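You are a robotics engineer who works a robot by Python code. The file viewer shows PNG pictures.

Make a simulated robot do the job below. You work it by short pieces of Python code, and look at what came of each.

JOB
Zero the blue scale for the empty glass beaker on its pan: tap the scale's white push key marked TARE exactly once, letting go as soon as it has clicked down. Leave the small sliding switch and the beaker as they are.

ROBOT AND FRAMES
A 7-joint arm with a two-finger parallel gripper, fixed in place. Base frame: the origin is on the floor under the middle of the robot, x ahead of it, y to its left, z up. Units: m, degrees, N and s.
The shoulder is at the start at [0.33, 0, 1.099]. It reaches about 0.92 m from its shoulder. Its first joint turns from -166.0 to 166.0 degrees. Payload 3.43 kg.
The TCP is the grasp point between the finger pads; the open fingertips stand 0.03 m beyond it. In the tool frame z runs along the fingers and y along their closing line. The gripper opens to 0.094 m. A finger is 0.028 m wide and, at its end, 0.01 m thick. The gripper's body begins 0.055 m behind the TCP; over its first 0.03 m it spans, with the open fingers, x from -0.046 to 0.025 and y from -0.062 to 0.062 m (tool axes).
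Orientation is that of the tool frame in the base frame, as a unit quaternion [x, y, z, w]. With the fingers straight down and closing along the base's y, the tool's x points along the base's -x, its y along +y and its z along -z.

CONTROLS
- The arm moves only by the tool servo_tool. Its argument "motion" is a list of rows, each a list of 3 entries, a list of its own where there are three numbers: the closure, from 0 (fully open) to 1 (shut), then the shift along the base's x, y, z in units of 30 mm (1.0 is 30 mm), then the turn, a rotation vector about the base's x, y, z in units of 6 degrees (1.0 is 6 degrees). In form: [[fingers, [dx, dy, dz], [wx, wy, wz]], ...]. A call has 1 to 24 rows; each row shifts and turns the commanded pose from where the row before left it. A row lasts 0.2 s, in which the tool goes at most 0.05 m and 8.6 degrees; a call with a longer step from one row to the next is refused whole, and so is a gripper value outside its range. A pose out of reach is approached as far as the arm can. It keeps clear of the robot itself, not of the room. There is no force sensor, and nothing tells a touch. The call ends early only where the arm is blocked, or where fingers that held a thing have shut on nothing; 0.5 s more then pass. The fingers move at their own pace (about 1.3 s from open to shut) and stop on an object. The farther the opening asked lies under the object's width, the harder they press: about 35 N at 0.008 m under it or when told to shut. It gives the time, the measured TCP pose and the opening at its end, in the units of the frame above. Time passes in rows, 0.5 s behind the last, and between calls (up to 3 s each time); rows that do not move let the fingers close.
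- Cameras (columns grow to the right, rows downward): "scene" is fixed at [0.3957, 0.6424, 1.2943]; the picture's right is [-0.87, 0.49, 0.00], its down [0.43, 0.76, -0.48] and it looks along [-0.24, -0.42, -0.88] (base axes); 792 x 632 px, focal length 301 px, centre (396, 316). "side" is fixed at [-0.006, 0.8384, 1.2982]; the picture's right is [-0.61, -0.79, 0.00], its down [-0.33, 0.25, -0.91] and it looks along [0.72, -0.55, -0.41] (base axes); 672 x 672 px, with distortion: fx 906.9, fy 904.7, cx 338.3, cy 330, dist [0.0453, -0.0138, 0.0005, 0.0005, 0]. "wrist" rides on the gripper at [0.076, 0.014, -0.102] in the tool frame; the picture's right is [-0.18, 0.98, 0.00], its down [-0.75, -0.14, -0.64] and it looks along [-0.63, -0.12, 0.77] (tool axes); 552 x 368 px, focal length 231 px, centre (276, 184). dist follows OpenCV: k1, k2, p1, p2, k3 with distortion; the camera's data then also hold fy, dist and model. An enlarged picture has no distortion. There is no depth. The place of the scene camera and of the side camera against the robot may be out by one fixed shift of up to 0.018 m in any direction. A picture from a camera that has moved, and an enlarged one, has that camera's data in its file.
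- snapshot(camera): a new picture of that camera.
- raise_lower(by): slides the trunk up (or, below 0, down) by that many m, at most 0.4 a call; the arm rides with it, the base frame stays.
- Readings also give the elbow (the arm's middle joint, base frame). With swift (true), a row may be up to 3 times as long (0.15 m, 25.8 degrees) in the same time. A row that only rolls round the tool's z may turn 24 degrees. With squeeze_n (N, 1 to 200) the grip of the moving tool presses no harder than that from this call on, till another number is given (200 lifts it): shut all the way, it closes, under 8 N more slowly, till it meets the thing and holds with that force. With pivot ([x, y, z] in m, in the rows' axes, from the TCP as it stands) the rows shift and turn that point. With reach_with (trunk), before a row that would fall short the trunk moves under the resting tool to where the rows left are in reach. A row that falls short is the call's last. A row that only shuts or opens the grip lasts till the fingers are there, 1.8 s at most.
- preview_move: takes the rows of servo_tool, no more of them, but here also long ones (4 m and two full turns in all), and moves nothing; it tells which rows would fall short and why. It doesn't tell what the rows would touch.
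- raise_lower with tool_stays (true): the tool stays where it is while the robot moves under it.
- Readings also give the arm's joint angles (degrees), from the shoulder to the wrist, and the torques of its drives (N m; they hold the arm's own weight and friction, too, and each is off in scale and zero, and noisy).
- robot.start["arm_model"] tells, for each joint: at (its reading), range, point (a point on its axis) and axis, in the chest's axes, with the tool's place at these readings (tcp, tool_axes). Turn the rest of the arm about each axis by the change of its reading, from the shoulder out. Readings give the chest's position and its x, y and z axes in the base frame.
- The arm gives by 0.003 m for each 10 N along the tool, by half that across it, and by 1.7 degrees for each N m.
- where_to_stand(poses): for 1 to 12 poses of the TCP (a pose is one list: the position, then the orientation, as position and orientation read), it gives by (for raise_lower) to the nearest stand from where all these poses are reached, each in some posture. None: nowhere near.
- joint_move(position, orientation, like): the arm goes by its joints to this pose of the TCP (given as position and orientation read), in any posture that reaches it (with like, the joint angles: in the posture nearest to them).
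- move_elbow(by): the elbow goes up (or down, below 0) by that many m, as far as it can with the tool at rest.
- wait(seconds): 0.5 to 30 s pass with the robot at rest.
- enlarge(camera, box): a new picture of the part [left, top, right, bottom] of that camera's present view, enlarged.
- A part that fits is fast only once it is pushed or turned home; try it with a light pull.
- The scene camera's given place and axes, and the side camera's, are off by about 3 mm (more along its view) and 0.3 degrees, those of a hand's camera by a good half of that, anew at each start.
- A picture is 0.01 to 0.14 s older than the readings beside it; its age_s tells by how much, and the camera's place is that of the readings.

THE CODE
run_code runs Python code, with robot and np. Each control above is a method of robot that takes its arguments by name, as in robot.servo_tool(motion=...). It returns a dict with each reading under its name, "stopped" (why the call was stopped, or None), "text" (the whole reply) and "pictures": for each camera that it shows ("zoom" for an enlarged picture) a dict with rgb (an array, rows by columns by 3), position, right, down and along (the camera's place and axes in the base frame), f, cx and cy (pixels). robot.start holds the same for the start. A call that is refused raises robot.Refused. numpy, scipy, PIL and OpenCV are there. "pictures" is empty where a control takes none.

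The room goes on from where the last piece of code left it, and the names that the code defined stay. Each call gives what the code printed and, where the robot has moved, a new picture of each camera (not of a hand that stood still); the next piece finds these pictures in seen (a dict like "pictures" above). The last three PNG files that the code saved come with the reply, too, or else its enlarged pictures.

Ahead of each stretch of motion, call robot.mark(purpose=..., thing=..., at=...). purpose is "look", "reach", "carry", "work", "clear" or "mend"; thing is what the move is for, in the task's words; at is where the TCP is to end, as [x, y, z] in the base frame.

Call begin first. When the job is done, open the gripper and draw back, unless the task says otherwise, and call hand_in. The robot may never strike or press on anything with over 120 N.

Request:
begin()

```text
The code runs in /workdir/runs/start0.
clock: 0.0
position: [0.234, 0.4937, 1.0345]
orientation: [0.0, 1.0, 0.0, -0.001]
width: 0.094
joint angles: [-142.7, 87.9, 64.6, 85.3, -85.5, -115.2, 58.9]
joint torques: [1.09, 20.63, -6.6, 3.29, -1.3, 0.36, 0.07]
elbow: [0.0543, 0.2554, 1.0998]
trunk travel left (down, up): [-0.294, 0.316]
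chest position: [0.3288, 0.0012, 1.0991]
chest axes: [[1.0, 0.0, 0.0], [0.0, 1.0, -0.0002], [0.0, 0.0002, 1.0]]
at 0 s; pictures: scene, wrist, side
```

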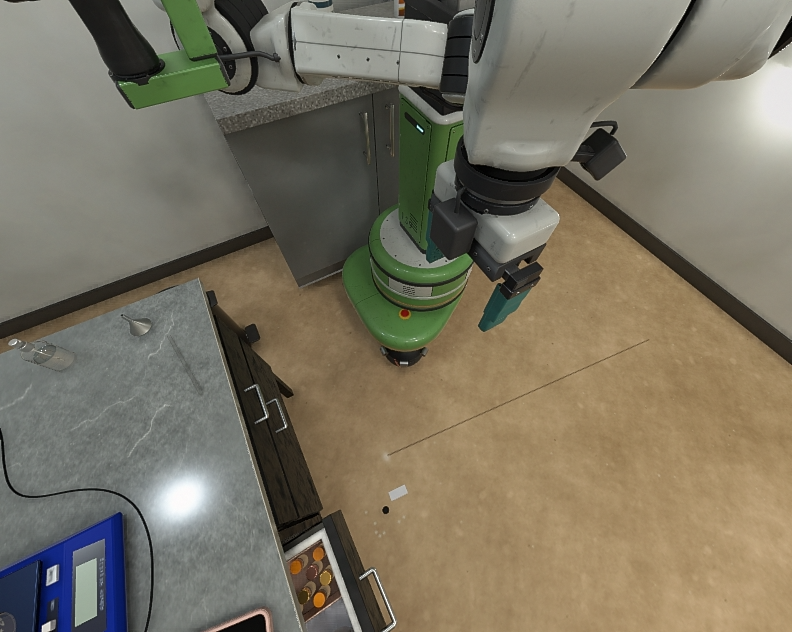

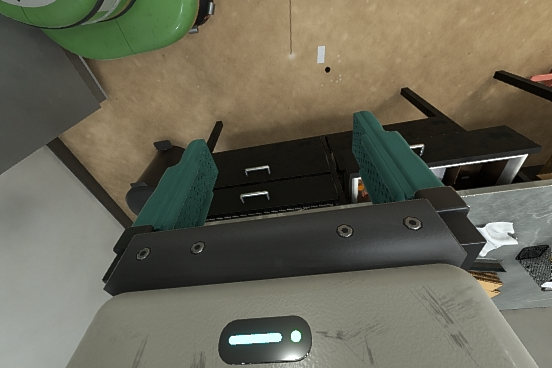

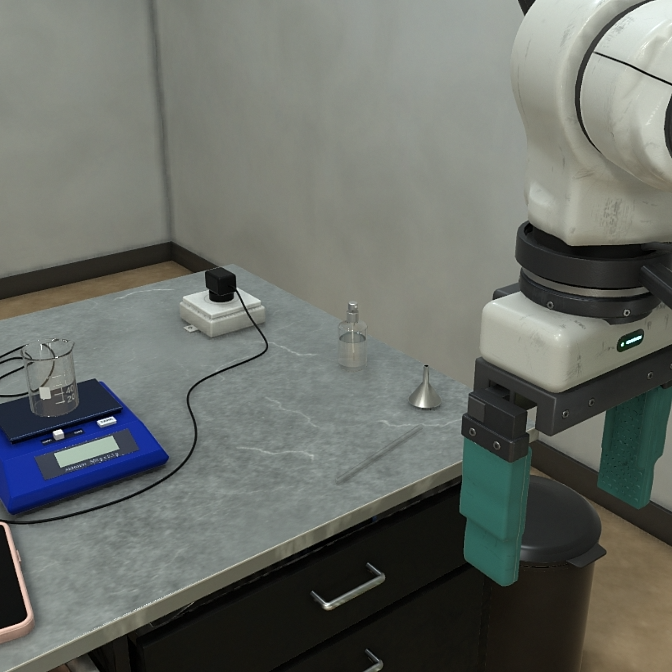

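```python
a=robot.enlarge(camera="side",box=[0,330,180,510]);b=robot.enlarge(camera="scene",box=[0,500,150,632]);c=robot.enlarge(camera="side",box=[30,380,142,492])
for r in (a,b,c):
    print({k:v for k,v in r['pictures']['zoom'].items() if k!='rgb'}, r['pictures']['zoom']['rgb'].shape)
print({k:v for k,v in robot.start.items() if k!='pictures'})
for k,p in robot.start['pictures'].items(): print(k,{k:v for k,v in p.items() if k!='rgb'})
```

```text
{'position': array([-0.006 ,  0.8384,  1.2982]), 'right': array([-0.607 , -0.7947,  0.    ]), 'down': array([-0.3294,  0.2516, -0.9101]), 'along': array([ 0.7233, -0.5524, -0.4145]), 'f': 3387.7, 'cx': 1259.2, 'cy': 0.2, 'age_s': 0.031} (672, 672, 3)
{'position': array([0.3957, 0.6424, 1.2943]), 'right': array([-0.8721,  0.4893,  0.    ]), 'down': array([ 0.4284,  0.7635, -0.4833]), 'along': array([-0.2365, -0.4215, -0.8755]), 'f': 1441.2, 'cx': 1896.0, 'cy': -881.0, 'age_s': 0.022} (632, 792, 3)
{'position': array([-0.006 ,  0.8384,  1.2982]), 'right': array([-0.607 , -0.7947,  0.    ]), 'down': array([-0.3294,  0.2516, -0.9101]), 'along': array([ 0.7233, -0.5524, -0.4145]), 'f': 5442.5, 'cx': 1844.0, 'cy': -299.3, 'age_s': 0.031} (672, 672, 3)
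{'stopped': None, 'text': 'clock: 0.0\nposition: [0.234, 0.4937, 1.0345]\norientation: [0.0, 1.0, 0.0, -0.001]\nwidth: 0.094\njoint angles: [-142.7, 87.9, 64.6, 85.3, -85.5, -115.2, 58.9]\njoint torques: [1.09, 20.63, -6.6, 3.29, -1.3, 0.36, 0.07]\nelbow: [0.0543, 0.2554, 1.0998]\ntrunk travel left (down, up): [-0.294, 0.316]\nchest position: [0.3288, 0.0012, 1.0991]\nchest axes: [[1.0, 0.0, 0.0], [0.0, 1.0, -0.0002], [0.0, 0.0002, 1.0]]', 'clock': 0.0, 'position': [0.234, 0.4937, 1.0345], 'orientation': [0.0, 1.0, 0.0, -0.001], 'width': 0.094, 'joint angles': [-142.7, 87.9, 64.6, 85.3, -85.5, -115.2, 58.9], 'joint torques': [1.09, 20.63, -6.6, 3.29, -1.3, 0.36, 0.07], 'elbow': [0.0543, 0.2554, 1.0998], 'trunk travel left (down, up)': [-0.294, 0.316], 'chest position': [0.3288, 0.0012, 1.0991], 'chest axes': [[1.0, 0.0, 0.0], [0.0, 1.0, -0.0002], [0.0, 0.0002, 1.0]], 'arm_model': {'at': [-142.74, 87.92, 64.58, 85.31, -85.49, -115.17, 58.88], 'range': [[-164.0, 164.0], [-66.0, 124.0], [-147.0, 147.0], [2.0, 147.0], [-164.0, 164.0], [-115.0, 115.0], [-172.0, 172.0]], 'point': [[0.0, -0.0002, 0.1002], [0.0, -0.0002, 0.0002], [-0.0885, 0.0672, -0.0038], [-0.2751, 0.2516, 0.0029], [-0.2572, 0.3536, 0.045], [-0.0973, 0.4937, 0.14], [-0.0973, 0.4936, 0.07]], 'axis': [[0.0, 0.0002, -1.0], [0.6054, 0.7959, 0.0001], [-0.7954, 0.605, -0.0361], [0.2859, 0.322, -0.9025], [0.4675, 0.7753, 0.4247], [0.8564, -0.5164, 0.0], [-0.0003, -0.0005, -1.0]], 'slides': [False, False, False, False, False, False, False], 'tcp': [-0.0974, 0.4936, -0.065], 'tool_axes': [[-1.0, -0.0005, 0.0003], [-0.0005, 1.0, -0.0005], [-0.0003, -0.0005, -1.0]]}}
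scene {'position': array([0.3957, 0.6424, 1.2943]), 'right': array([-0.8721,  0.4893,  0.    ]), 'down': array([ 0.4284,  0.7635, -0.4833]), 'along': array([-0.2365, -0.4215, -0.8755]), 'f': 301.0, 'cx': 396.0, 'cy': 316.0, 'age_s': 0.022}
wrist {'position': array([0.156 , 0.5084, 1.1375]), 'right': array([ 1.837e-01,  9.830e-01, -2.000e-04]), 'down': array([ 0.7535, -0.1407,  0.6422]), 'along': array([ 0.6313, -0.1181, -0.7665]), 'f': 230.6, 'cx': 276.0, 'cy': 184.0, 'age_s': 0.045}
side {'position': array([-0.006 ,  0.8384,  1.2982]), 'right': array([-0.607 , -0.7947,  0.    ]), 'down': array([-0.3294,  0.2516, -0.9101]), 'along': array([ 0.7233, -0.5524, -0.4145]), 'f': 906.9, 'cx': 338.3, 'cy': 330.0, 'fy': 904.7, 'dist': array([ 0.0453, -0.0138,  0.0005,  0.0005,  0.    ]), 'model': 'radial', 'age_s': 0.031}
at 0 s; pictures: 002_zoom.png, 003_zoom.png, 004_zoom.png
```

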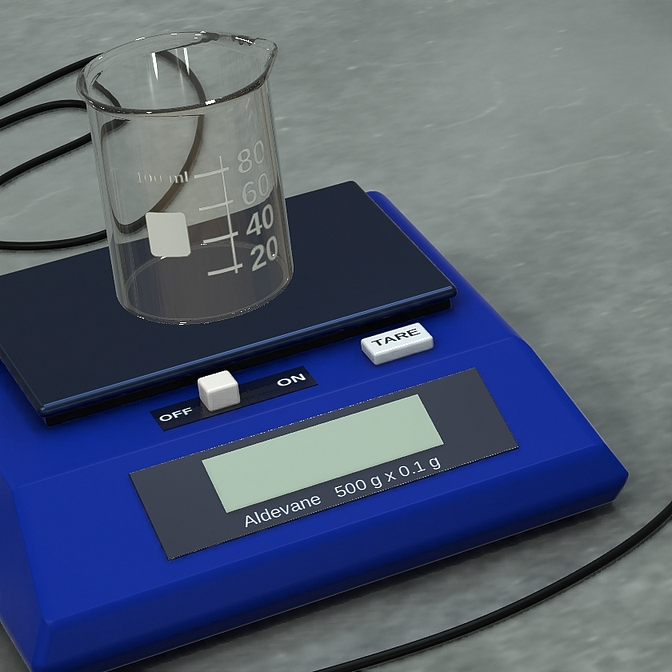

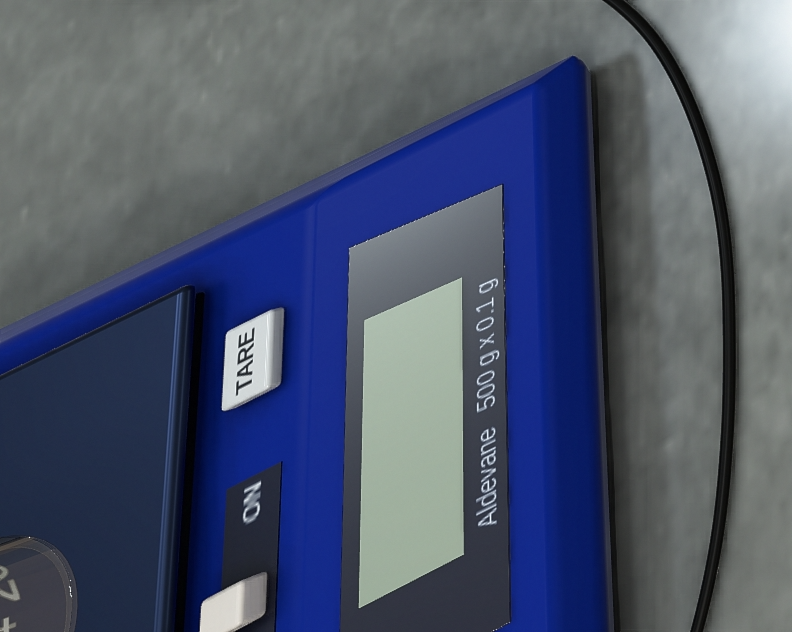

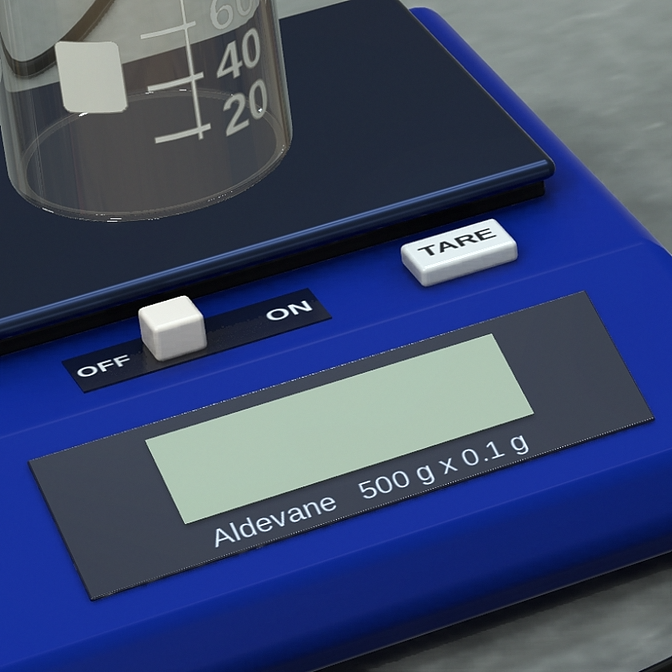

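```python
A=a['pictures']['zoom'];B=b['pictures']['zoom'];C=c['pictures']['zoom']
def ray(p,u,v):
    d=p['along']+p['right']*(u-p['cx'])/p['f']+p['down']*(v-p['cy'])/p.get('fy',p['f'])
    return np.array(p['position']),d/np.linalg.norm(d)
def tri(*rs):
    M=np.zeros((3,3));y=np.zeros(3)
    for o,d in rs:
        P=np.eye(3)-np.outer(d,d);M+=P;y+=P@o
    x=np.linalg.solve(M,y)
    return x,[round(float(np.linalg.norm(np.cross(x-o,d))),4) for o,d in rs]
def proj(p,x):
    d=np.array(x)-p['position'];z=d@p['along']
    return np.array([p['cx']+p['f']*(d@p['right'])/z,p['cy']+p.get('fy',p['f'])*(d@p['down'])/z])
np.set_printoptions(precision=4,suppress=True)
pts={'tare':((457,241),(246,361)),
'lcdTR':((492,334),(364,320)),'lcdBR':((534,413),(462,277)),'lcdBL':((186,523),(464,554)),'lcdTL':((145,440),(359,608)),
'panelTR':((584,291),(349,247)),'panelBR':((654,419),(503,185)),
'swplateBR':((332,319),(282,462)),'pancorner':((552,164),(188,288))}
for k,(s,t) in pts.items(): print(k,*tri(ray(C,*s),ray(B,*t)))
d=robot.enlarge(camera="side",box=[440,370,672,602]);e=robot.enlarge(camera="scene",box=[410,200,570,350]); f=robot.enlarge(camera="scene",box=[0,530,132,632])
```

```text
tare [0.828  0.5183 0.8003] [0.0004, 0.0004]
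lcdTR [0.8069 0.5221 0.7922] [0.0004, 0.0004]
lcdBR [0.7883 0.5233 0.7854] [0.0004, 0.0004]
lcdBL [0.7909 0.5865 0.7862] [0.0008, 0.0008]
lcdTL [0.8094 0.5854 0.7931] [0.0008, 0.0008]
panelTR [0.8096 0.5026 0.7928] [0.0002, 0.0002]
panelBR [0.7794 0.5049 0.7816] [0.0004, 0.0004]
swplateBR [0.8239 0.5448 0.7955] [0.0007, 0.0007]
pancorner [0.8393 0.494  0.8029] [0.0003, 0.0003]
at 0 s; pictures: 005_zoom.png, 006_zoom.png, 007_zoom.png
```

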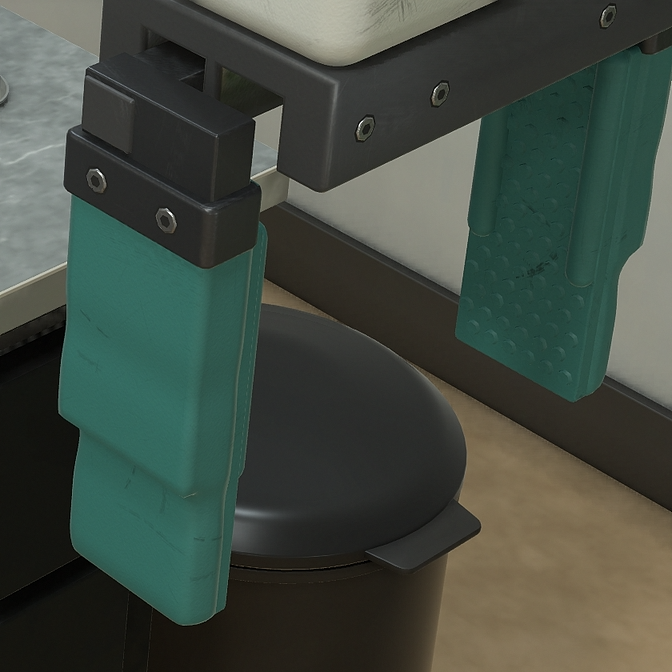

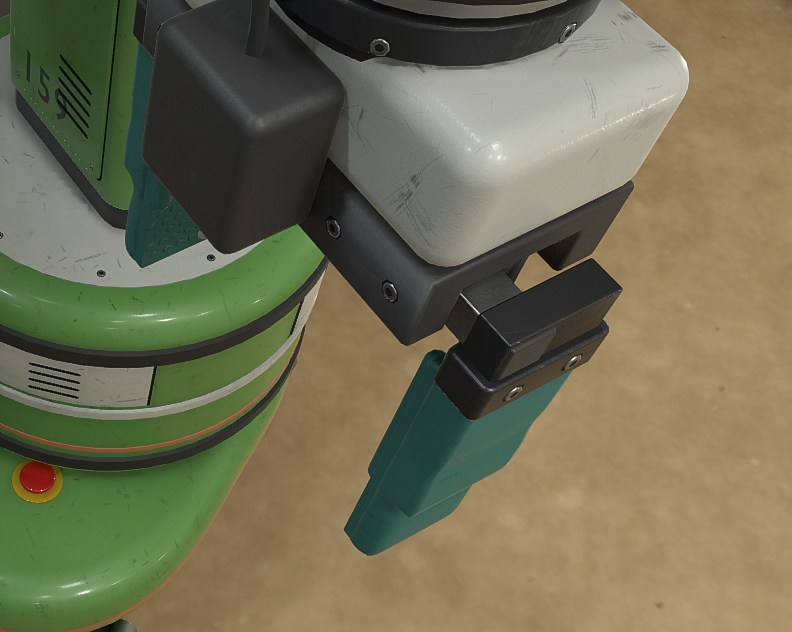

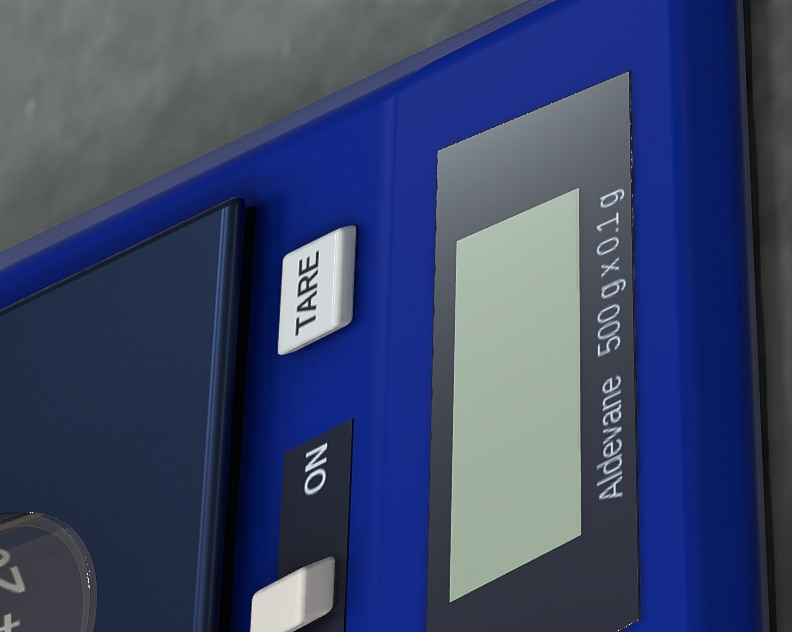

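```python
D=d['pictures']['zoom'];E=e['pictures']['zoom'];F=f['pictures']['zoom']
for k,(s,t) in {'screw+x':((96,180),(513,393)),'screw-x':((166,220),(573,362)),'tip outer +x':((73,548),(368,556)),'blk top outer +x':((86,70),(511,348)),'blk top outer -x':((220,140),(622,290)),'blk top inner -x':((254,120),(591,258))}.items(): print(k,*tri(ray(D,*s),ray(E,*t)))
from PIL import Image, ImageDraw
from scipy.spatial.transform import Rotation as R
def draw(p,pos,q,w,name,shift=np.zeros(3),extra=[]):
    im=Image.fromarray(p['rgb']);dr=ImageDraw.Draw(im);Rm=R.from_quat(q)
    for s in(1,-1):
        c=[proj(p,np.array(pos)+shift+Rm.apply([x,s*(w/2+y),0.03])) for x,y in((-.014,0),(.014,0),(.014,.01),(-.014,.01),(-.014,0))]
        dr.line([tuple(k) for k in c],fill=(255,0,0))
    for x in extra:
        u,v=proj(p,x);dr.ellipse([u-2,v-2,u+2,v+2],outline=(255,255,0))
    im.save(name)
S=robot.start
draw(D,S['position'],S['orientation'],.094,'d.png');draw(E,S['position'],S['orientation'],.094,'e.png')
W=robot.enlarge(camera='wrist',box=[120,60,460,260])['pictures']['zoom']
draw(W,S['position'],S['orientation'],.094,'w.png')
def onz(r,z):
    o,dd=r;return o+dd*(z-o[2])/dd[2]
for uv in[(401,248),(494,219),(518,241),(422,270)]: print(onz(ray(C,*uv),.8003))
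for uv in[(279,354),(284,256),(346,226),(341,324)]: print(onz(ray(F,*uv),.8003))
```

```text
screw+x [0.2408 0.5726 1.0847] [0.0005, 0.0005]
screw-x [0.2256 0.5728 1.0849] [0.0005, 0.0005]
tip outer +x [0.2464 0.5661 1.0059] [0.0002, 0.0002]
blk top outer +x [0.2467 0.5703 1.101 ] [0.0006, 0.0006]
blk top outer -x [0.2191 0.5699 1.1008] [0.0004, 0.0004]
blk top inner -x [0.2197 0.5616 1.1013] [0.0006, 0.0006]
[0.8315 0.5271 0.8003]
[0.831  0.5092 0.8003]
[0.8209 0.5092 0.8003]
[0.8218 0.5273 0.8003]
[0.8336 0.527  0.8003]
[0.8327 0.5092 0.8003]
[0.821  0.51   0.8003]
[0.8222 0.5279 0.8003]
at 0 s; pictures: d.png, e.png, w.png
```

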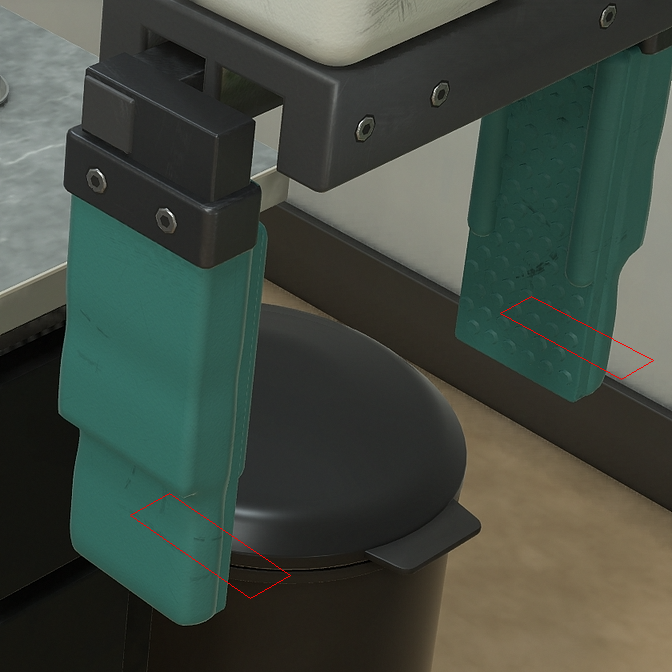

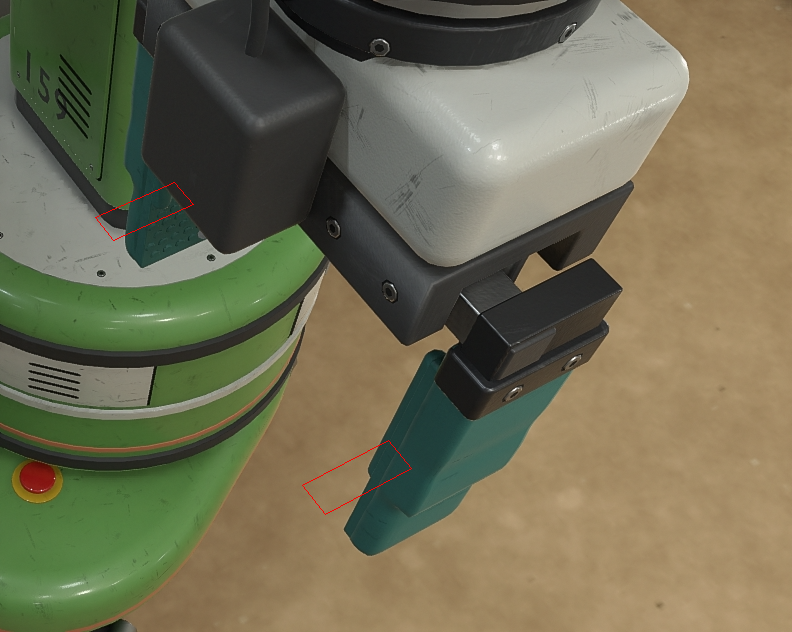

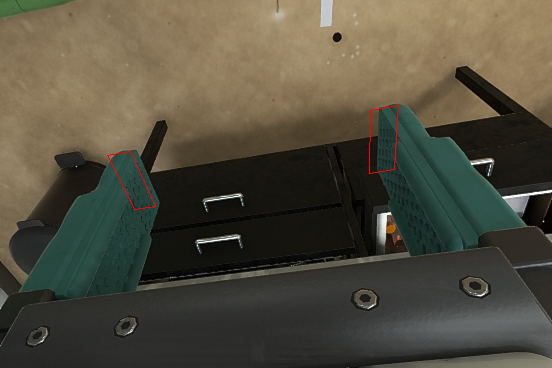

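```python
sh=np.array([-0.0008,0.0165,0.0003])
draw(D,S['position'],S['orientation'],.094,'d.png',sh);draw(E,S['position'],S['orientation'],.094,'e.png',sh)
print('far tip', tri(ray(D,456,337),ray(E,141,268)))
# beaker
for uv in[(118,295),(293,275),(205,324),(205,283)]: print('base',onz(ray(A,*uv),.8035))
bc=onz(ray(A,205,283),.8035)
for h in(.06,.065,.07,.075): print(h,proj(A,bc+[0,0,h]))
print('slider',tri(ray(C,171,311),ray(F,276,601)))
for uv in[(42,412),(456,291),(357,182)]: print('pan',onz(ray(A,*uv),.8035))
g=robot.enlarge(camera='scene',box=[0,0,792,330])
```

```text
far tip (array([0.2473, 0.4608, 1.0057]), [0.0007, 0.0007])
base [0.8949 0.5751 0.8035]
base [0.8751 0.5291 0.8035]
base [0.8628 0.5612 0.8035]
base [0.8863 0.5519 0.8035]
0.06 [178.3244 102.1085]
0.065 [176.0427  86.6222]
0.07 [173.7515  71.0705]
0.075 [171.4505  55.4528]
slider (array([0.8321, 0.5699, 0.8024]), [0.0002, 0.0002])
pan [0.8431 0.6158 0.8035]
pan [0.8365 0.4946 0.8035]
pan [0.92   0.489  0.8035]
at 0 s; pictures: d.png, e.png
```

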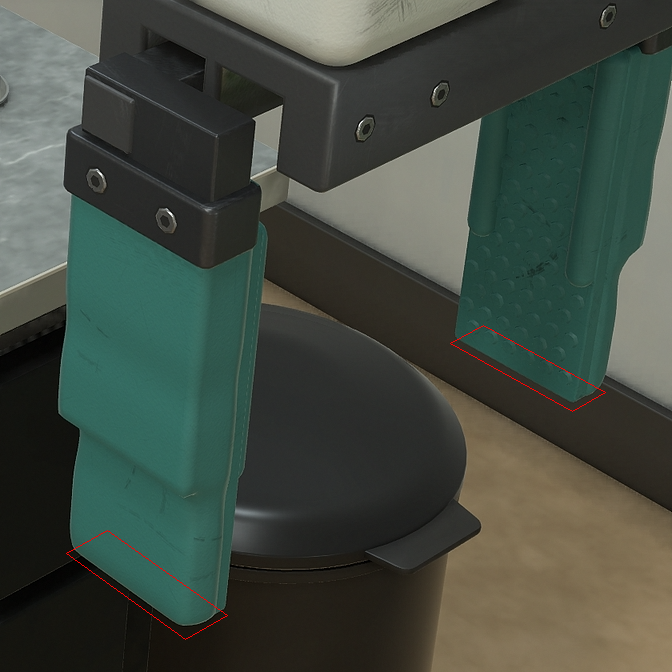

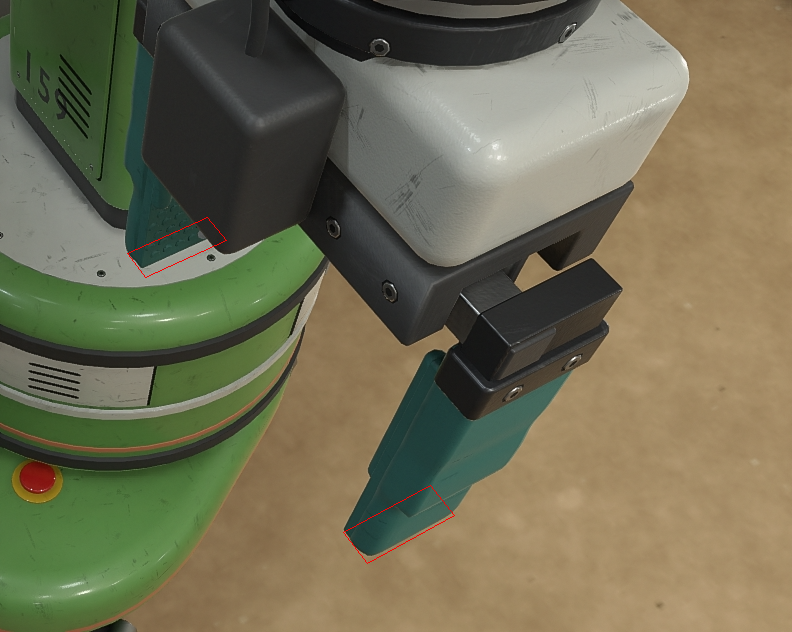

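```python
sh=np.array([-0.0008,0.016,0.001])
key=np.array([0.827,0.5183,0.8003])-sh;print(key)
R0=R.from_quat(S['orientation']);p0=np.array(S['position'])
for lean in(0,10,15,20):
    Rt=R.from_euler('z',-2.5,degrees=True)*R.from_euler('x',lean,degrees=True)*R.from_quat([0,1,0,0])
    contact=np.array([-0.008,-0.008 if lean else 0,0.03])
    pt=key-Rt.apply(contact)
    rv=(Rt*R0.inv()).as_rotvec(degrees=True)
    hov=pt+[0,0,0.04]
    r=robot.preview_move(motion=[[1,list((hov-p0)/.03),list(rv/6)],[1,[0,0,-0.045/.03],[0,0,0]]])
    print(lean,pt,Rt.apply([0,0,1]),r['text'])
    print(robot.where_to_stand(poses=[list(pt)+list(Rt.as_quat())])['text'])
Image.fromarray(g['pictures']['zoom']['rgb']).save('g.png')
```

```text
[0.8278 0.5023 0.7993]
0 [0.8198 0.5026 0.8293] [ 0.  0. -1.] would fall short: row 1 (row 1: the arm would meet the robot's body; short by 0.152 m and 1.0 degrees; another posture of the arm reaches the last pose; with reach_with the robot looks for a place from which the rows are in reach)
by: None
10 [0.8199 0.5053 0.8302] [ 0.0076  0.1735 -0.9848] every row is in reach
by: 0.0
15 [0.8198 0.5026 0.8303] [ 0.0113  0.2586 -0.9659] every row is in reach
by: 0.0
20 [0.8197 0.4999 0.8302] [ 0.0149  0.3417 -0.9397] every row is in reach
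by: 0.0
at 0 s; pictures: scene, wrist, side, g.png
```

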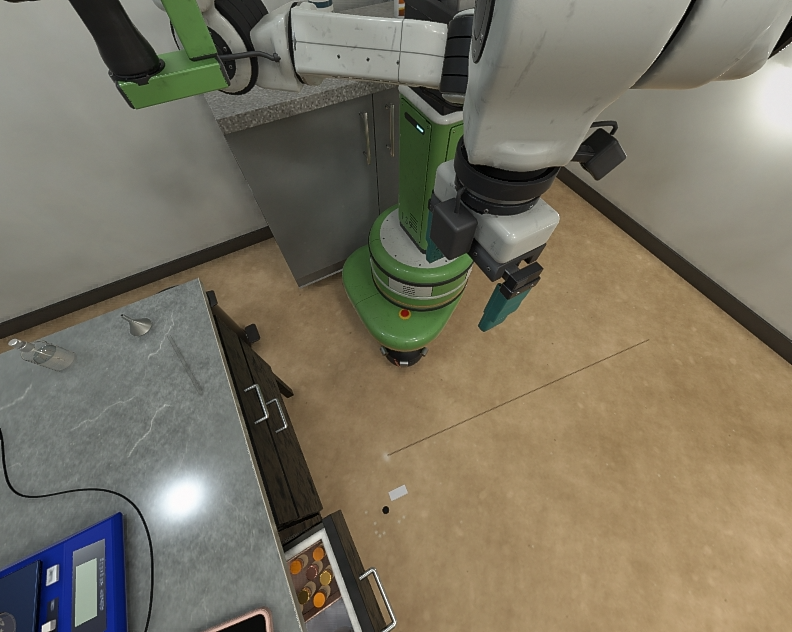

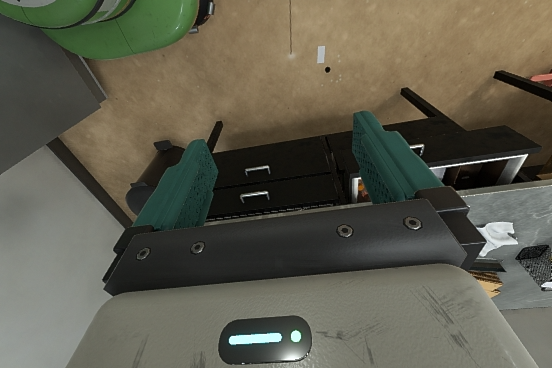

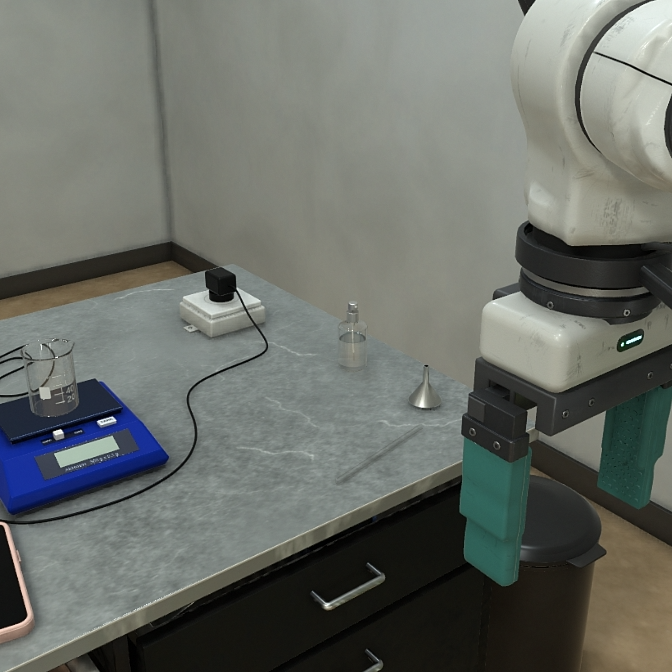

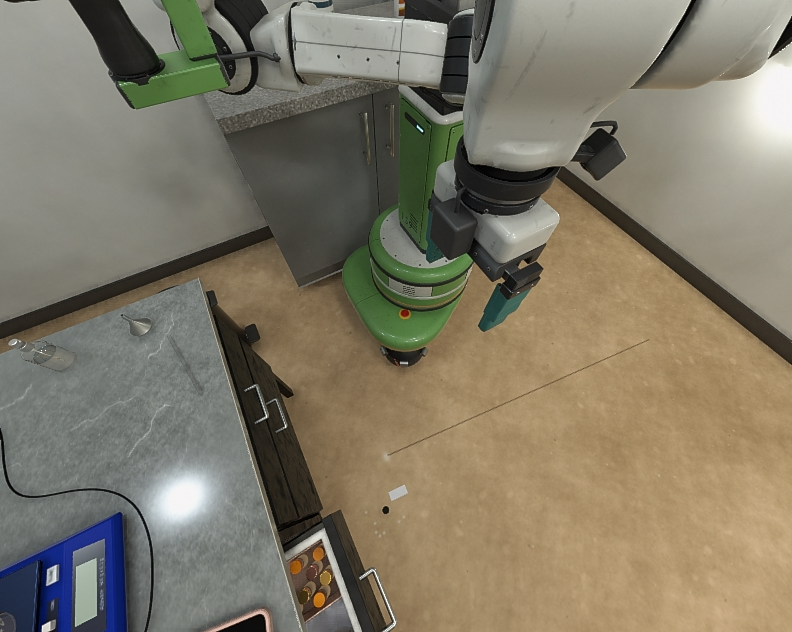

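```python
Rt=R.from_euler('z',-2.5,degrees=True)*R.from_euler('x',15,degrees=True)*R.from_quat([0,1,0,0])
contact=np.array([-0.008,-0.008,0.03])
pt=key-Rt.apply(contact);hov=pt+[0,0,0.02]
rv=(Rt*R0.inv()).as_rotvec(degrees=True)
ctrl=np.array([0.77,0.50,0.96])
tt=np.linspace(0,1,400)[:,None];cur=(1-tt)**2*p0+2*tt*(1-tt)*ctrl+tt**2*hov
L=np.r_[0,np.cumsum(np.linalg.norm(np.diff(cur,axis=0),axis=1))]
w=np.array([.3,.6,.85]+[1]*10+[.85,.7,.5,.3,.15]);s=np.r_[0,np.cumsum(w)]/w.sum()
P=np.array([np.interp(s*L[-1],L,cur[:,i]) for i in range(3)]).T
rows=[[min(1.0,(i+1)/10),list((P[i+1]-P[i])/.03),list(rv*(s[i+1]-s[i])/6)] for i in range(len(w))]
print(np.linalg.norm(np.diff(P,axis=0),axis=1).max())
pv=robot.preview_move(motion=rows)['text'];print(pv)
if 'every row' in pv:
    robot.mark(purpose='reach',thing='TARE key',at=[float(x) for x in hov])
    r=robot.servo_tool(motion=rows);print(hov,Rt.as_quat(),r['text'])
    C2=robot.enlarge(camera="side",box=[50,350,162,462])['pictures']['zoom']
    F2=robot.enlarge(camera="scene",box=[0,530,132,632])['pictures']['zoom']
    W2=robot.enlarge(camera="wrist",box=[200,90,350,190])['pictures']['zoom']
```

```text
0.043975889392142656
every row is in reach
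[0.8198 0.5026 0.8503] [0.0216 0.9912 0.1305 0.0028] clock: 4.7
position: [0.8168, 0.5011, 0.8502]
orientation: [0.021, 0.991, 0.131, 0.004]
width: 0.0
joint angles: [-66.4, 78.9, 67.6, 42.7, -52.9, -88.8, 30.4]
joint torques: [2.1, 25.11, -4.06, 5.41, -1.01, 0.55, 0.07]
elbow: [0.511, 0.3193, 1.0409]
joints allow a turn about the tool's z of: [110.0, -210.0]
trunk travel left (down, up): [-0.294, 0.316]
chest position: [0.3301, 0.001, 1.099]
chest axes: [[1.0, 0.0, -0.0001], [0.0, 1.0, -0.0002], [0.0001, 0.0002, 1.0]]
at 5 s; pictures: scene, wrist, side, 021_zoom.png, 022_zoom.png, 023_zoom.png
```

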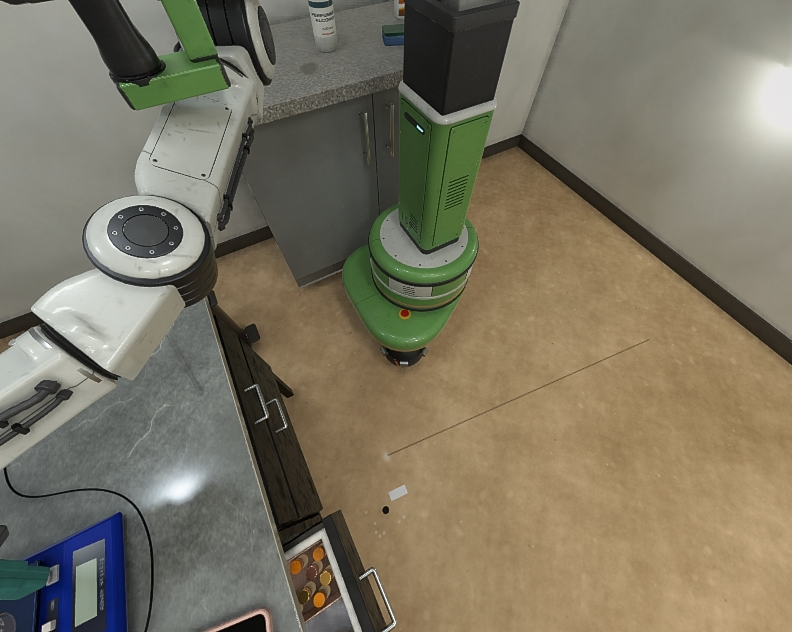

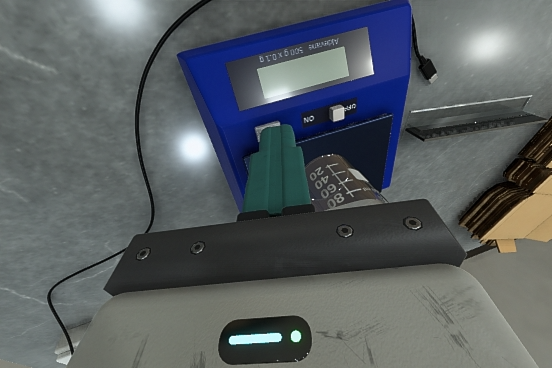

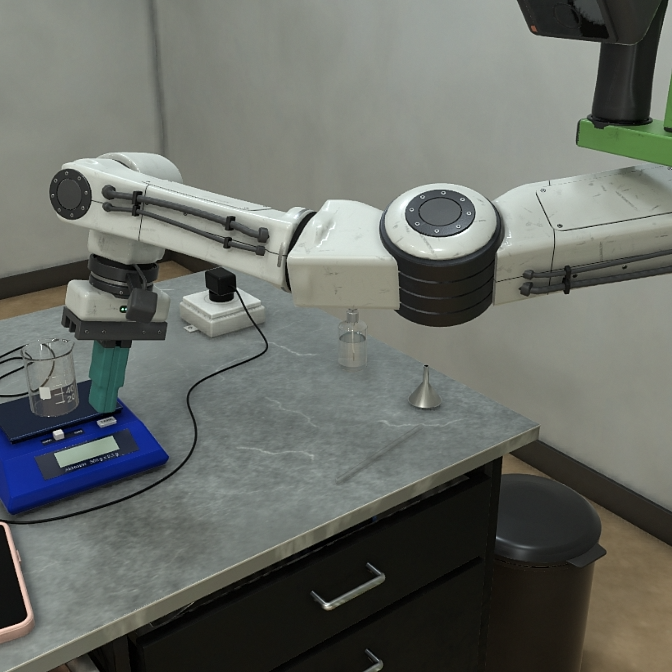

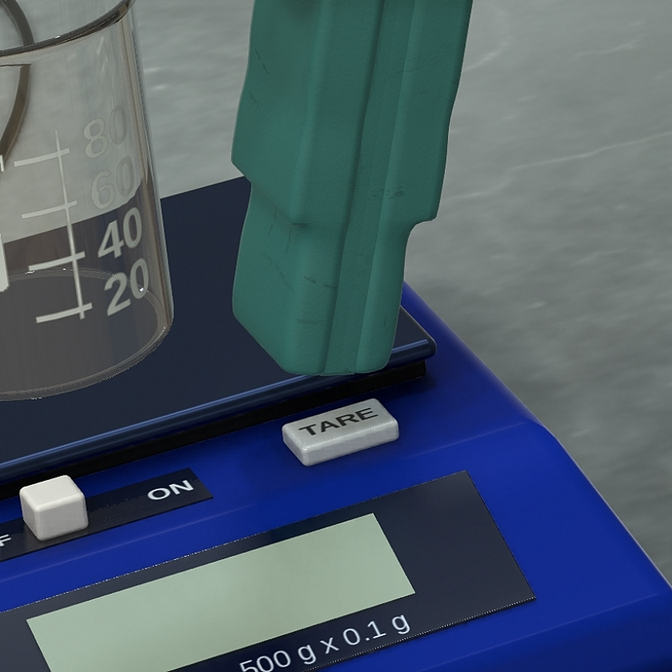

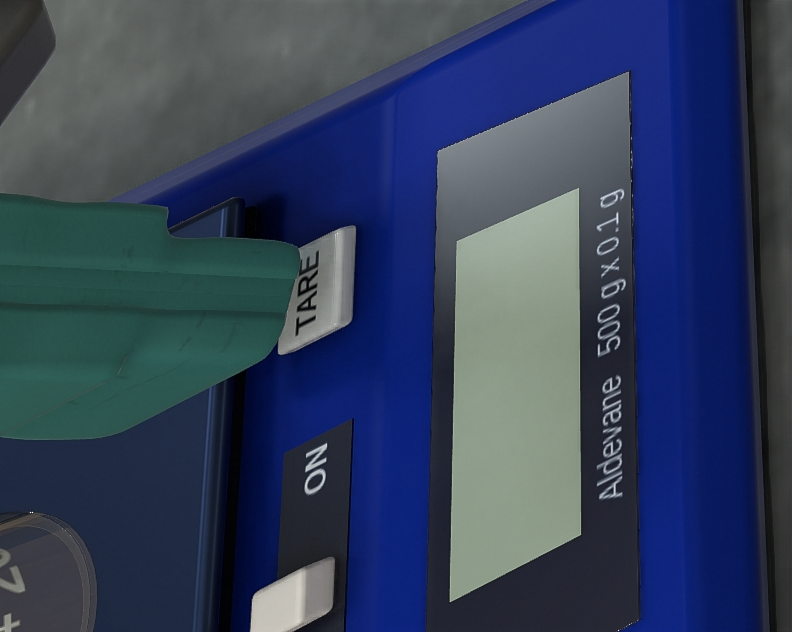

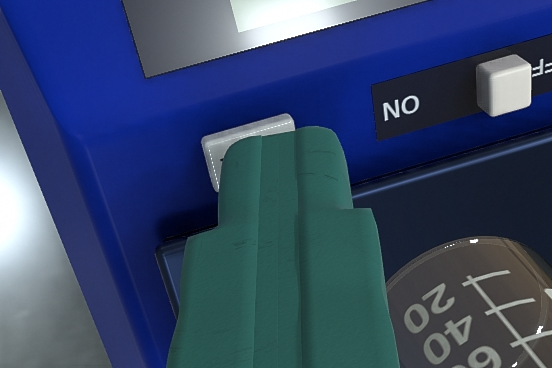

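```python
sn=robot.snapshot(camera='wrist');print(sn['text'],list(sn.keys()))
print({k:v for k,v in sn['pictures']['wrist'].items() if k!='rgb'})
print({k:v for k,v in W2.items() if k!='rgb'})
C2=robot.enlarge(camera="side",box=[50,350,162,462])['pictures']['zoom']
F2=robot.enlarge(camera="scene",box=[0,530,132,632])['pictures']['zoom']
W2=robot.enlarge(camera="wrist",box=[210,30,390,150])['pictures']['zoom']
w0=S['pictures']['wrist'];camt=R0.inv().apply(w0['position']-p0)
Mc=R0.inv().as_matrix()@np.c_[w0['right'],w0['down'],w0['along']]
def tcp(wp):
    Rn=R.from_matrix(np.c_[wp['right'],wp['down'],wp['along']]@Mc.T)
    return wp['position']-Rn.apply(camt),Rn
pn,Rn=tcp(W2);print(pn,Rn.as_quat())
draw(C2,pn,Rn.as_quat(),0,'c.png',sh,[key+sh]);draw(F2,pn,Rn.as_quat(),0,'f.png',sh,[key+sh])
ex=[tri(ray(C,*s_),ray(B,*t_))[0]-sh for s_,t_ in pts.values()]
draw(W2,pn,Rn.as_quat(),0,'w.png',extra=ex)
```

```text
taken ['stopped', 'text', 'taken', 'pictures']
{'position': array([0.7406, 0.4919, 0.9528]), 'right': array([0.2233, 0.9406, 0.2558]), 'down': array([ 0.7391, -0.3345,  0.5847]), 'along': array([ 0.6355,  0.0585, -0.7699]), 'f': 230.6, 'cx': 276.0, 'cy': 184.0, 'age_s': 0.031}
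{'position': array([0.7406, 0.4919, 0.9528]), 'right': array([0.2233, 0.9406, 0.2558]), 'down': array([ 0.7391, -0.3345,  0.5847]), 'along': array([ 0.6355,  0.0585, -0.7699]), 'f': 848.5, 'cx': 279.7, 'cy': 345.9, 'age_s': 0.031}
[0.8192 0.5012 0.8496] [0.0208 0.9911 0.1312 0.0025]
at 5 s; pictures: c.png, f.png, w.png
```

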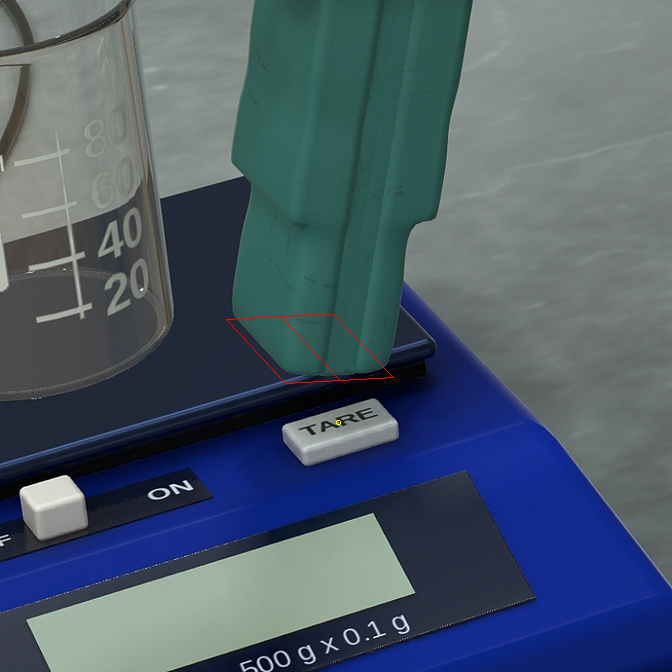

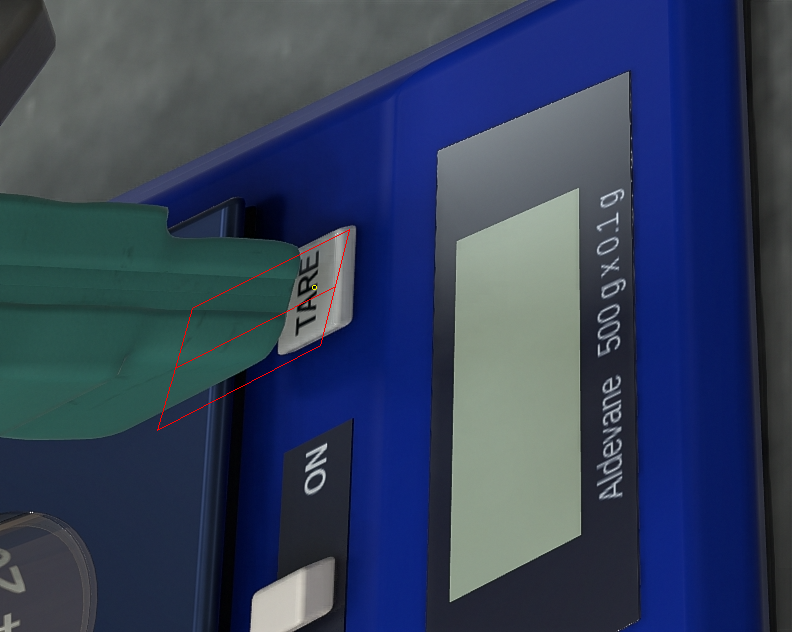

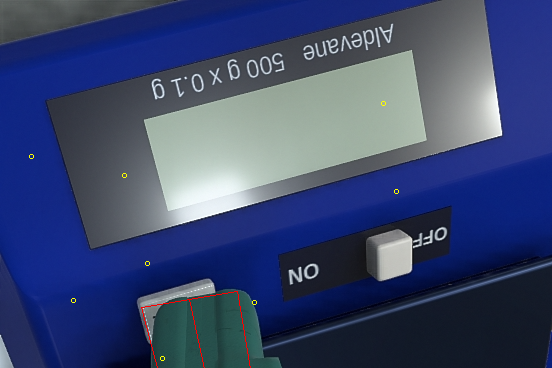

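```python
x,er=tri(ray(C2,341,375),ray(F2,291,293));tipf=pn+Rn.apply([.013,0,.029]);print('tip',x,er,tipf,x-tipf)
wobs={'lcdTR':(168,211),'lcdBR':(144,120),'lcdBL':(412,50),'lcdTL':(427,140),'panelTR':(91,249),'panelBR':(46,100),'swplateBR':(278,255)}
for k,uv in wobs.items():
    o,dd=ray(C,*pts[k][0]);print(k,*tri((o-sh,dd),ray(W2,*uv)))
W3=robot.enlarge(camera="wrist",box=[225,100,333,172])['pictures']['zoom']
C3=robot.enlarge(camera="side",box=[55,270,175,390])['pictures']['zoom']
W4=robot.enlarge(camera="wrist",box=[120,70,450,290])['pictures']['zoom']
```

```text
tip [0.8184 0.5203 0.8148] [0.0003, 0.0003] [0.8065 0.5093 0.8216] [ 0.0119  0.0111 -0.0069]
lcdTR [0.7938 0.512  0.8003] [0.0009, 0.0009]
lcdBR [0.7769 0.5128 0.7927] [0.001, 0.001]
lcdBL [0.7802 0.5738 0.7927] [0.0006, 0.0006]
lcdTL [0.7972 0.573  0.8001] [0.0004, 0.0004]
panelTR [0.796  0.4934 0.8012] [0.001, 0.001]
panelBR [0.7686 0.4947 0.7885] [0.0012, 0.0012]
swplateBR [0.8101 0.5338 0.8035] [0.0006, 0.0006]
at 5 s; pictures: 029_zoom.png, 030_zoom.png, 031_zoom.png
```

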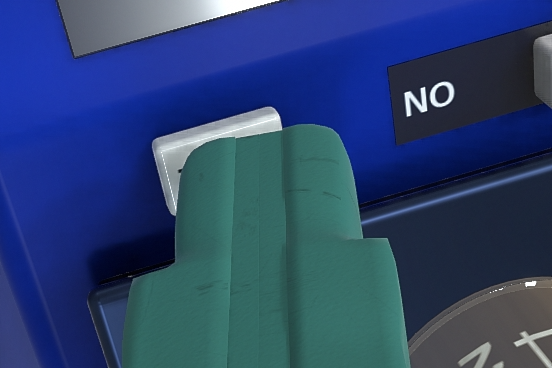

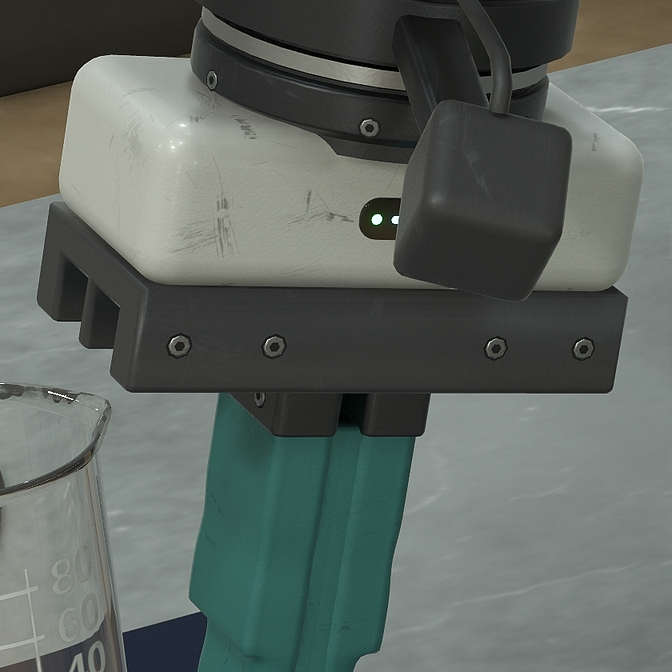

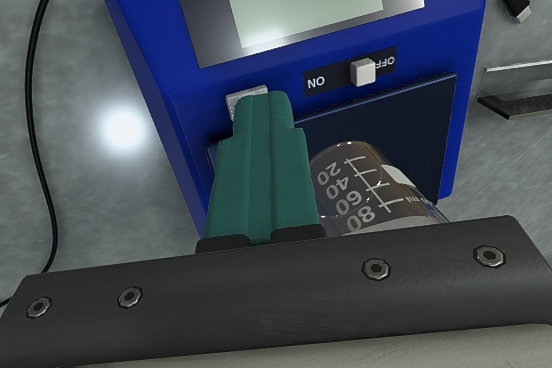

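```python
from scipy.optimize import least_squares
obs=[]  # name, cam, pic, uv
for k,(s_,t_) in pts.items(): obs+=[(k,0,C,s_),(k,1,B,t_)]
for k,uv in wobs.items(): obs.append((k,2,W2,uv))
obs+=[('slider',0,C,(171,311)),('slider',1,F,(276,601)),('slider',2,W2,(393,259))]
obs+=[('keyFRbase',0,C2,(398,438)),('keyFRbase',1,F,(356,226)),('keyFRbase',2,W3,(153,141))]
obs+=[('keyFLbase',0,C2,(303,467)),('keyFLbase',1,F,(352,323)),('keyFLbase',2,W3,(276,106))]
names=sorted(set(o[0] for o in obs))
known=[(0,C2,(341,375),tipf,4),(1,F2,(291,293),tipf,4),(2,W3,(259,134),tipf,5)]
for (s_,t_),tp in ((((456,337),(141,268)),[-.0135,-.047,.0293]),(((73,548),(368,556)),[-.013,.056,.029])):
    X=p0+R0.apply(tp);known+=[(0,D,s_,X,6),(1,E,t_,X,5)]
def cam(p,c,th):
    dp=th[3+6*c:6+6*c]+(th[:3] if c<2 else 0);Q=R.from_rotvec(th[6+6*c:9+6*c])
    q=dict(p);q['position']=p['position']+dp
    for k in('right','down','along'):q[k]=Q.apply(p[k])
    return q
def res(th):
    X=dict(zip(names,th[21:].reshape(-1,3)));r=[th[:3]/.015]
    for c,(sp,sr) in enumerate(((.003,.3),(.003,.3),(.0018,.2))): r+=[th[3+6*c:6+6*c]/sp,th[6+6*c:9+6*c]/np.radians(sr)]
    for k,c,p,uv in obs:r.append((proj(cam(p,c,th),X[k])-uv)/1.5)
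    for c,p,uv,Xk,sg in known:r.append((proj(cam(p,c,th),Xk)-uv)/sg)
    return np.concatenate(r)
o=least_squares(res,np.r_[np.zeros(21),np.tile([.81,.52,.8],len(names))]);th=o.x;print(o.cost,th[:21])
X=dict(zip(names,th[21:].reshape(-1,3)))
for k in names:print(k,X[k])
zk=X['tare'][2]
kc=np.array([onz(ray(cam(F,1,th),*uv),zk) for uv in[(279,354),(284,256),(346,226),(341,324)]]);print(kc,kc.mean(0))
for uv in[(243,205),(236,330),(232,400)]:print('pan edge',onz(ray(cam(F,1,th),*uv),X['pancorner'][2]-.001))
for uv in[(88,294),(360,208)]:print('pan edge w',onz(ray(cam(W3,2,th),*uv),X['pancorner'][2]-.001))
print('beaker',onz(ray(cam(A,0,th),205,283),X['pancorner'][2]+.0005))
print('contact now',pn+Rn.apply(contact))
```

```text
9.401286989033553 [-0.0003 -0.0161 -0.0027  0.0008 -0.0009  0.0015  0.0008 -0.0006  0.0011
 -0.0008  0.0003 -0.0016 -0.0008  0.0019  0.0037  0.0006 -0.0026  0.0017
 -0.0007 -0.0006 -0.0009]
keyFLbase [0.813  0.5158 0.8019]
keyFRbase [0.8121 0.498  0.8019]
lcdBL [0.782  0.5732 0.7912]
lcdBR [0.7788 0.5113 0.7911]
lcdTL [0.7995 0.5724 0.7986]
lcdTR [0.7964 0.5104 0.7984]
pancorner [0.8278 0.4831 0.8092]
panelBR [0.7704 0.4931 0.7871]
panelTR [0.7986 0.4916 0.7993]
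slider [0.8201 0.5577 0.809 ]
swplateBR [0.8132 0.5326 0.8015]
tare [0.8169 0.5068 0.8064]
[[0.8221 0.515  0.8064]
 [0.8213 0.4976 0.8064]
 [0.81   0.4983 0.8064]
 [0.811  0.5158 0.8064]] [0.8161 0.5067 0.8064]
pan edge [0.8273 0.4844 0.8082]
pan edge [0.8283 0.5069 0.8082]
pan edge [0.8288 0.519  0.8082]
pan edge w [0.828  0.4822 0.8082]
pan edge w [0.8293 0.5233 0.8082]
beaker [0.8746 0.5403 0.8097]
contact now [0.8272 0.5009 0.8186]
at 5 s; pictures: none, as the robot has not moved
```

```python
key=np.array([0.816,0.5068,0.8064])
dl=key+[0,0,.004]-(pn+Rn.apply(contact));print(dl,list(r['pictures'].keys()))
fx=[.4,.4,.2];fz=[.15,.4,.45]
rows=[[1,[dl[0]*a_/.03,dl[1]*a_/.03,dl[2]*b_/.03],[0,0,0]] for a_,b_ in zip(fx,fz)]
robot.mark(purpose='reach',thing='TARE key',at=[float(x) for x in pn+dl])
r1=robot.servo_tool(motion=rows)
C4=robot.enlarge(camera="side",box=[50,350,162,462])['pictures']['zoom']
r2=robot.wait(seconds=0.5)
print(pn+dl,r1['text'],r2['text'],sep='\n')
C4=robot.enlarge(camera="side",box=[50,350,162,462])['pictures']['zoom']
F4=robot.enlarge(camera="scene",box=[0,530,132,632])['pictures']['zoom']
W5=robot.enlarge(camera="wrist",box=[210,60,390,180])['pictures']['zoom']
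```

```text
[-0.0112  0.0059 -0.0082] []
[0.808  0.5071 0.8415]
clock: 5.8
position: [0.8073, 0.5079, 0.842]
orientation: [0.021, 0.991, 0.131, 0.004]
width: 0.0
joint angles: [-68.0, 77.9, 67.8, 43.9, -52.6, -88.3, 30.8]
joint torques: [1.71, 24.92, -4.34, 5.44, -1.04, 0.55, 0.15]
elbow: [0.4986, 0.3252, 1.0358]
joints allow a turn about the tool's z of: [140.0, -210.0]
trunk travel left (down, up): [-0.294, 0.316]
chest position: [0.3302, 0.001, 1.099]
chest axes: [[1.0, 0.0, -0.0002], [0.0, 1.0, -0.0002], [0.0002, 0.0002, 1.0]]
clock: 6.3
position: [0.8073, 0.5079, 0.8419]
orientation: [0.021, 0.991, 0.131, 0.004]
width: 0.0
joint angles: [-68.0, 77.9, 67.8, 43.9, -52.6, -88.3, 30.8]
joint torques: [1.17, 25.63, -4.25, 6.03, -1.09, 0.51, 0.17]
elbow: [0.4986, 0.3252, 1.0358]
trunk travel left (down, up): [-0.294, 0.316]
chest position: [0.3302, 0.001, 1.099]
chest axes: [[1.0, 0.0, -0.0002], [0.0, 1.0, -0.0002], [0.0002, 0.0002, 1.0]]
at 6 s; pictures: scene, wrist, side, 035_zoom.png, 036_zoom.png, 037_zoom.png
```

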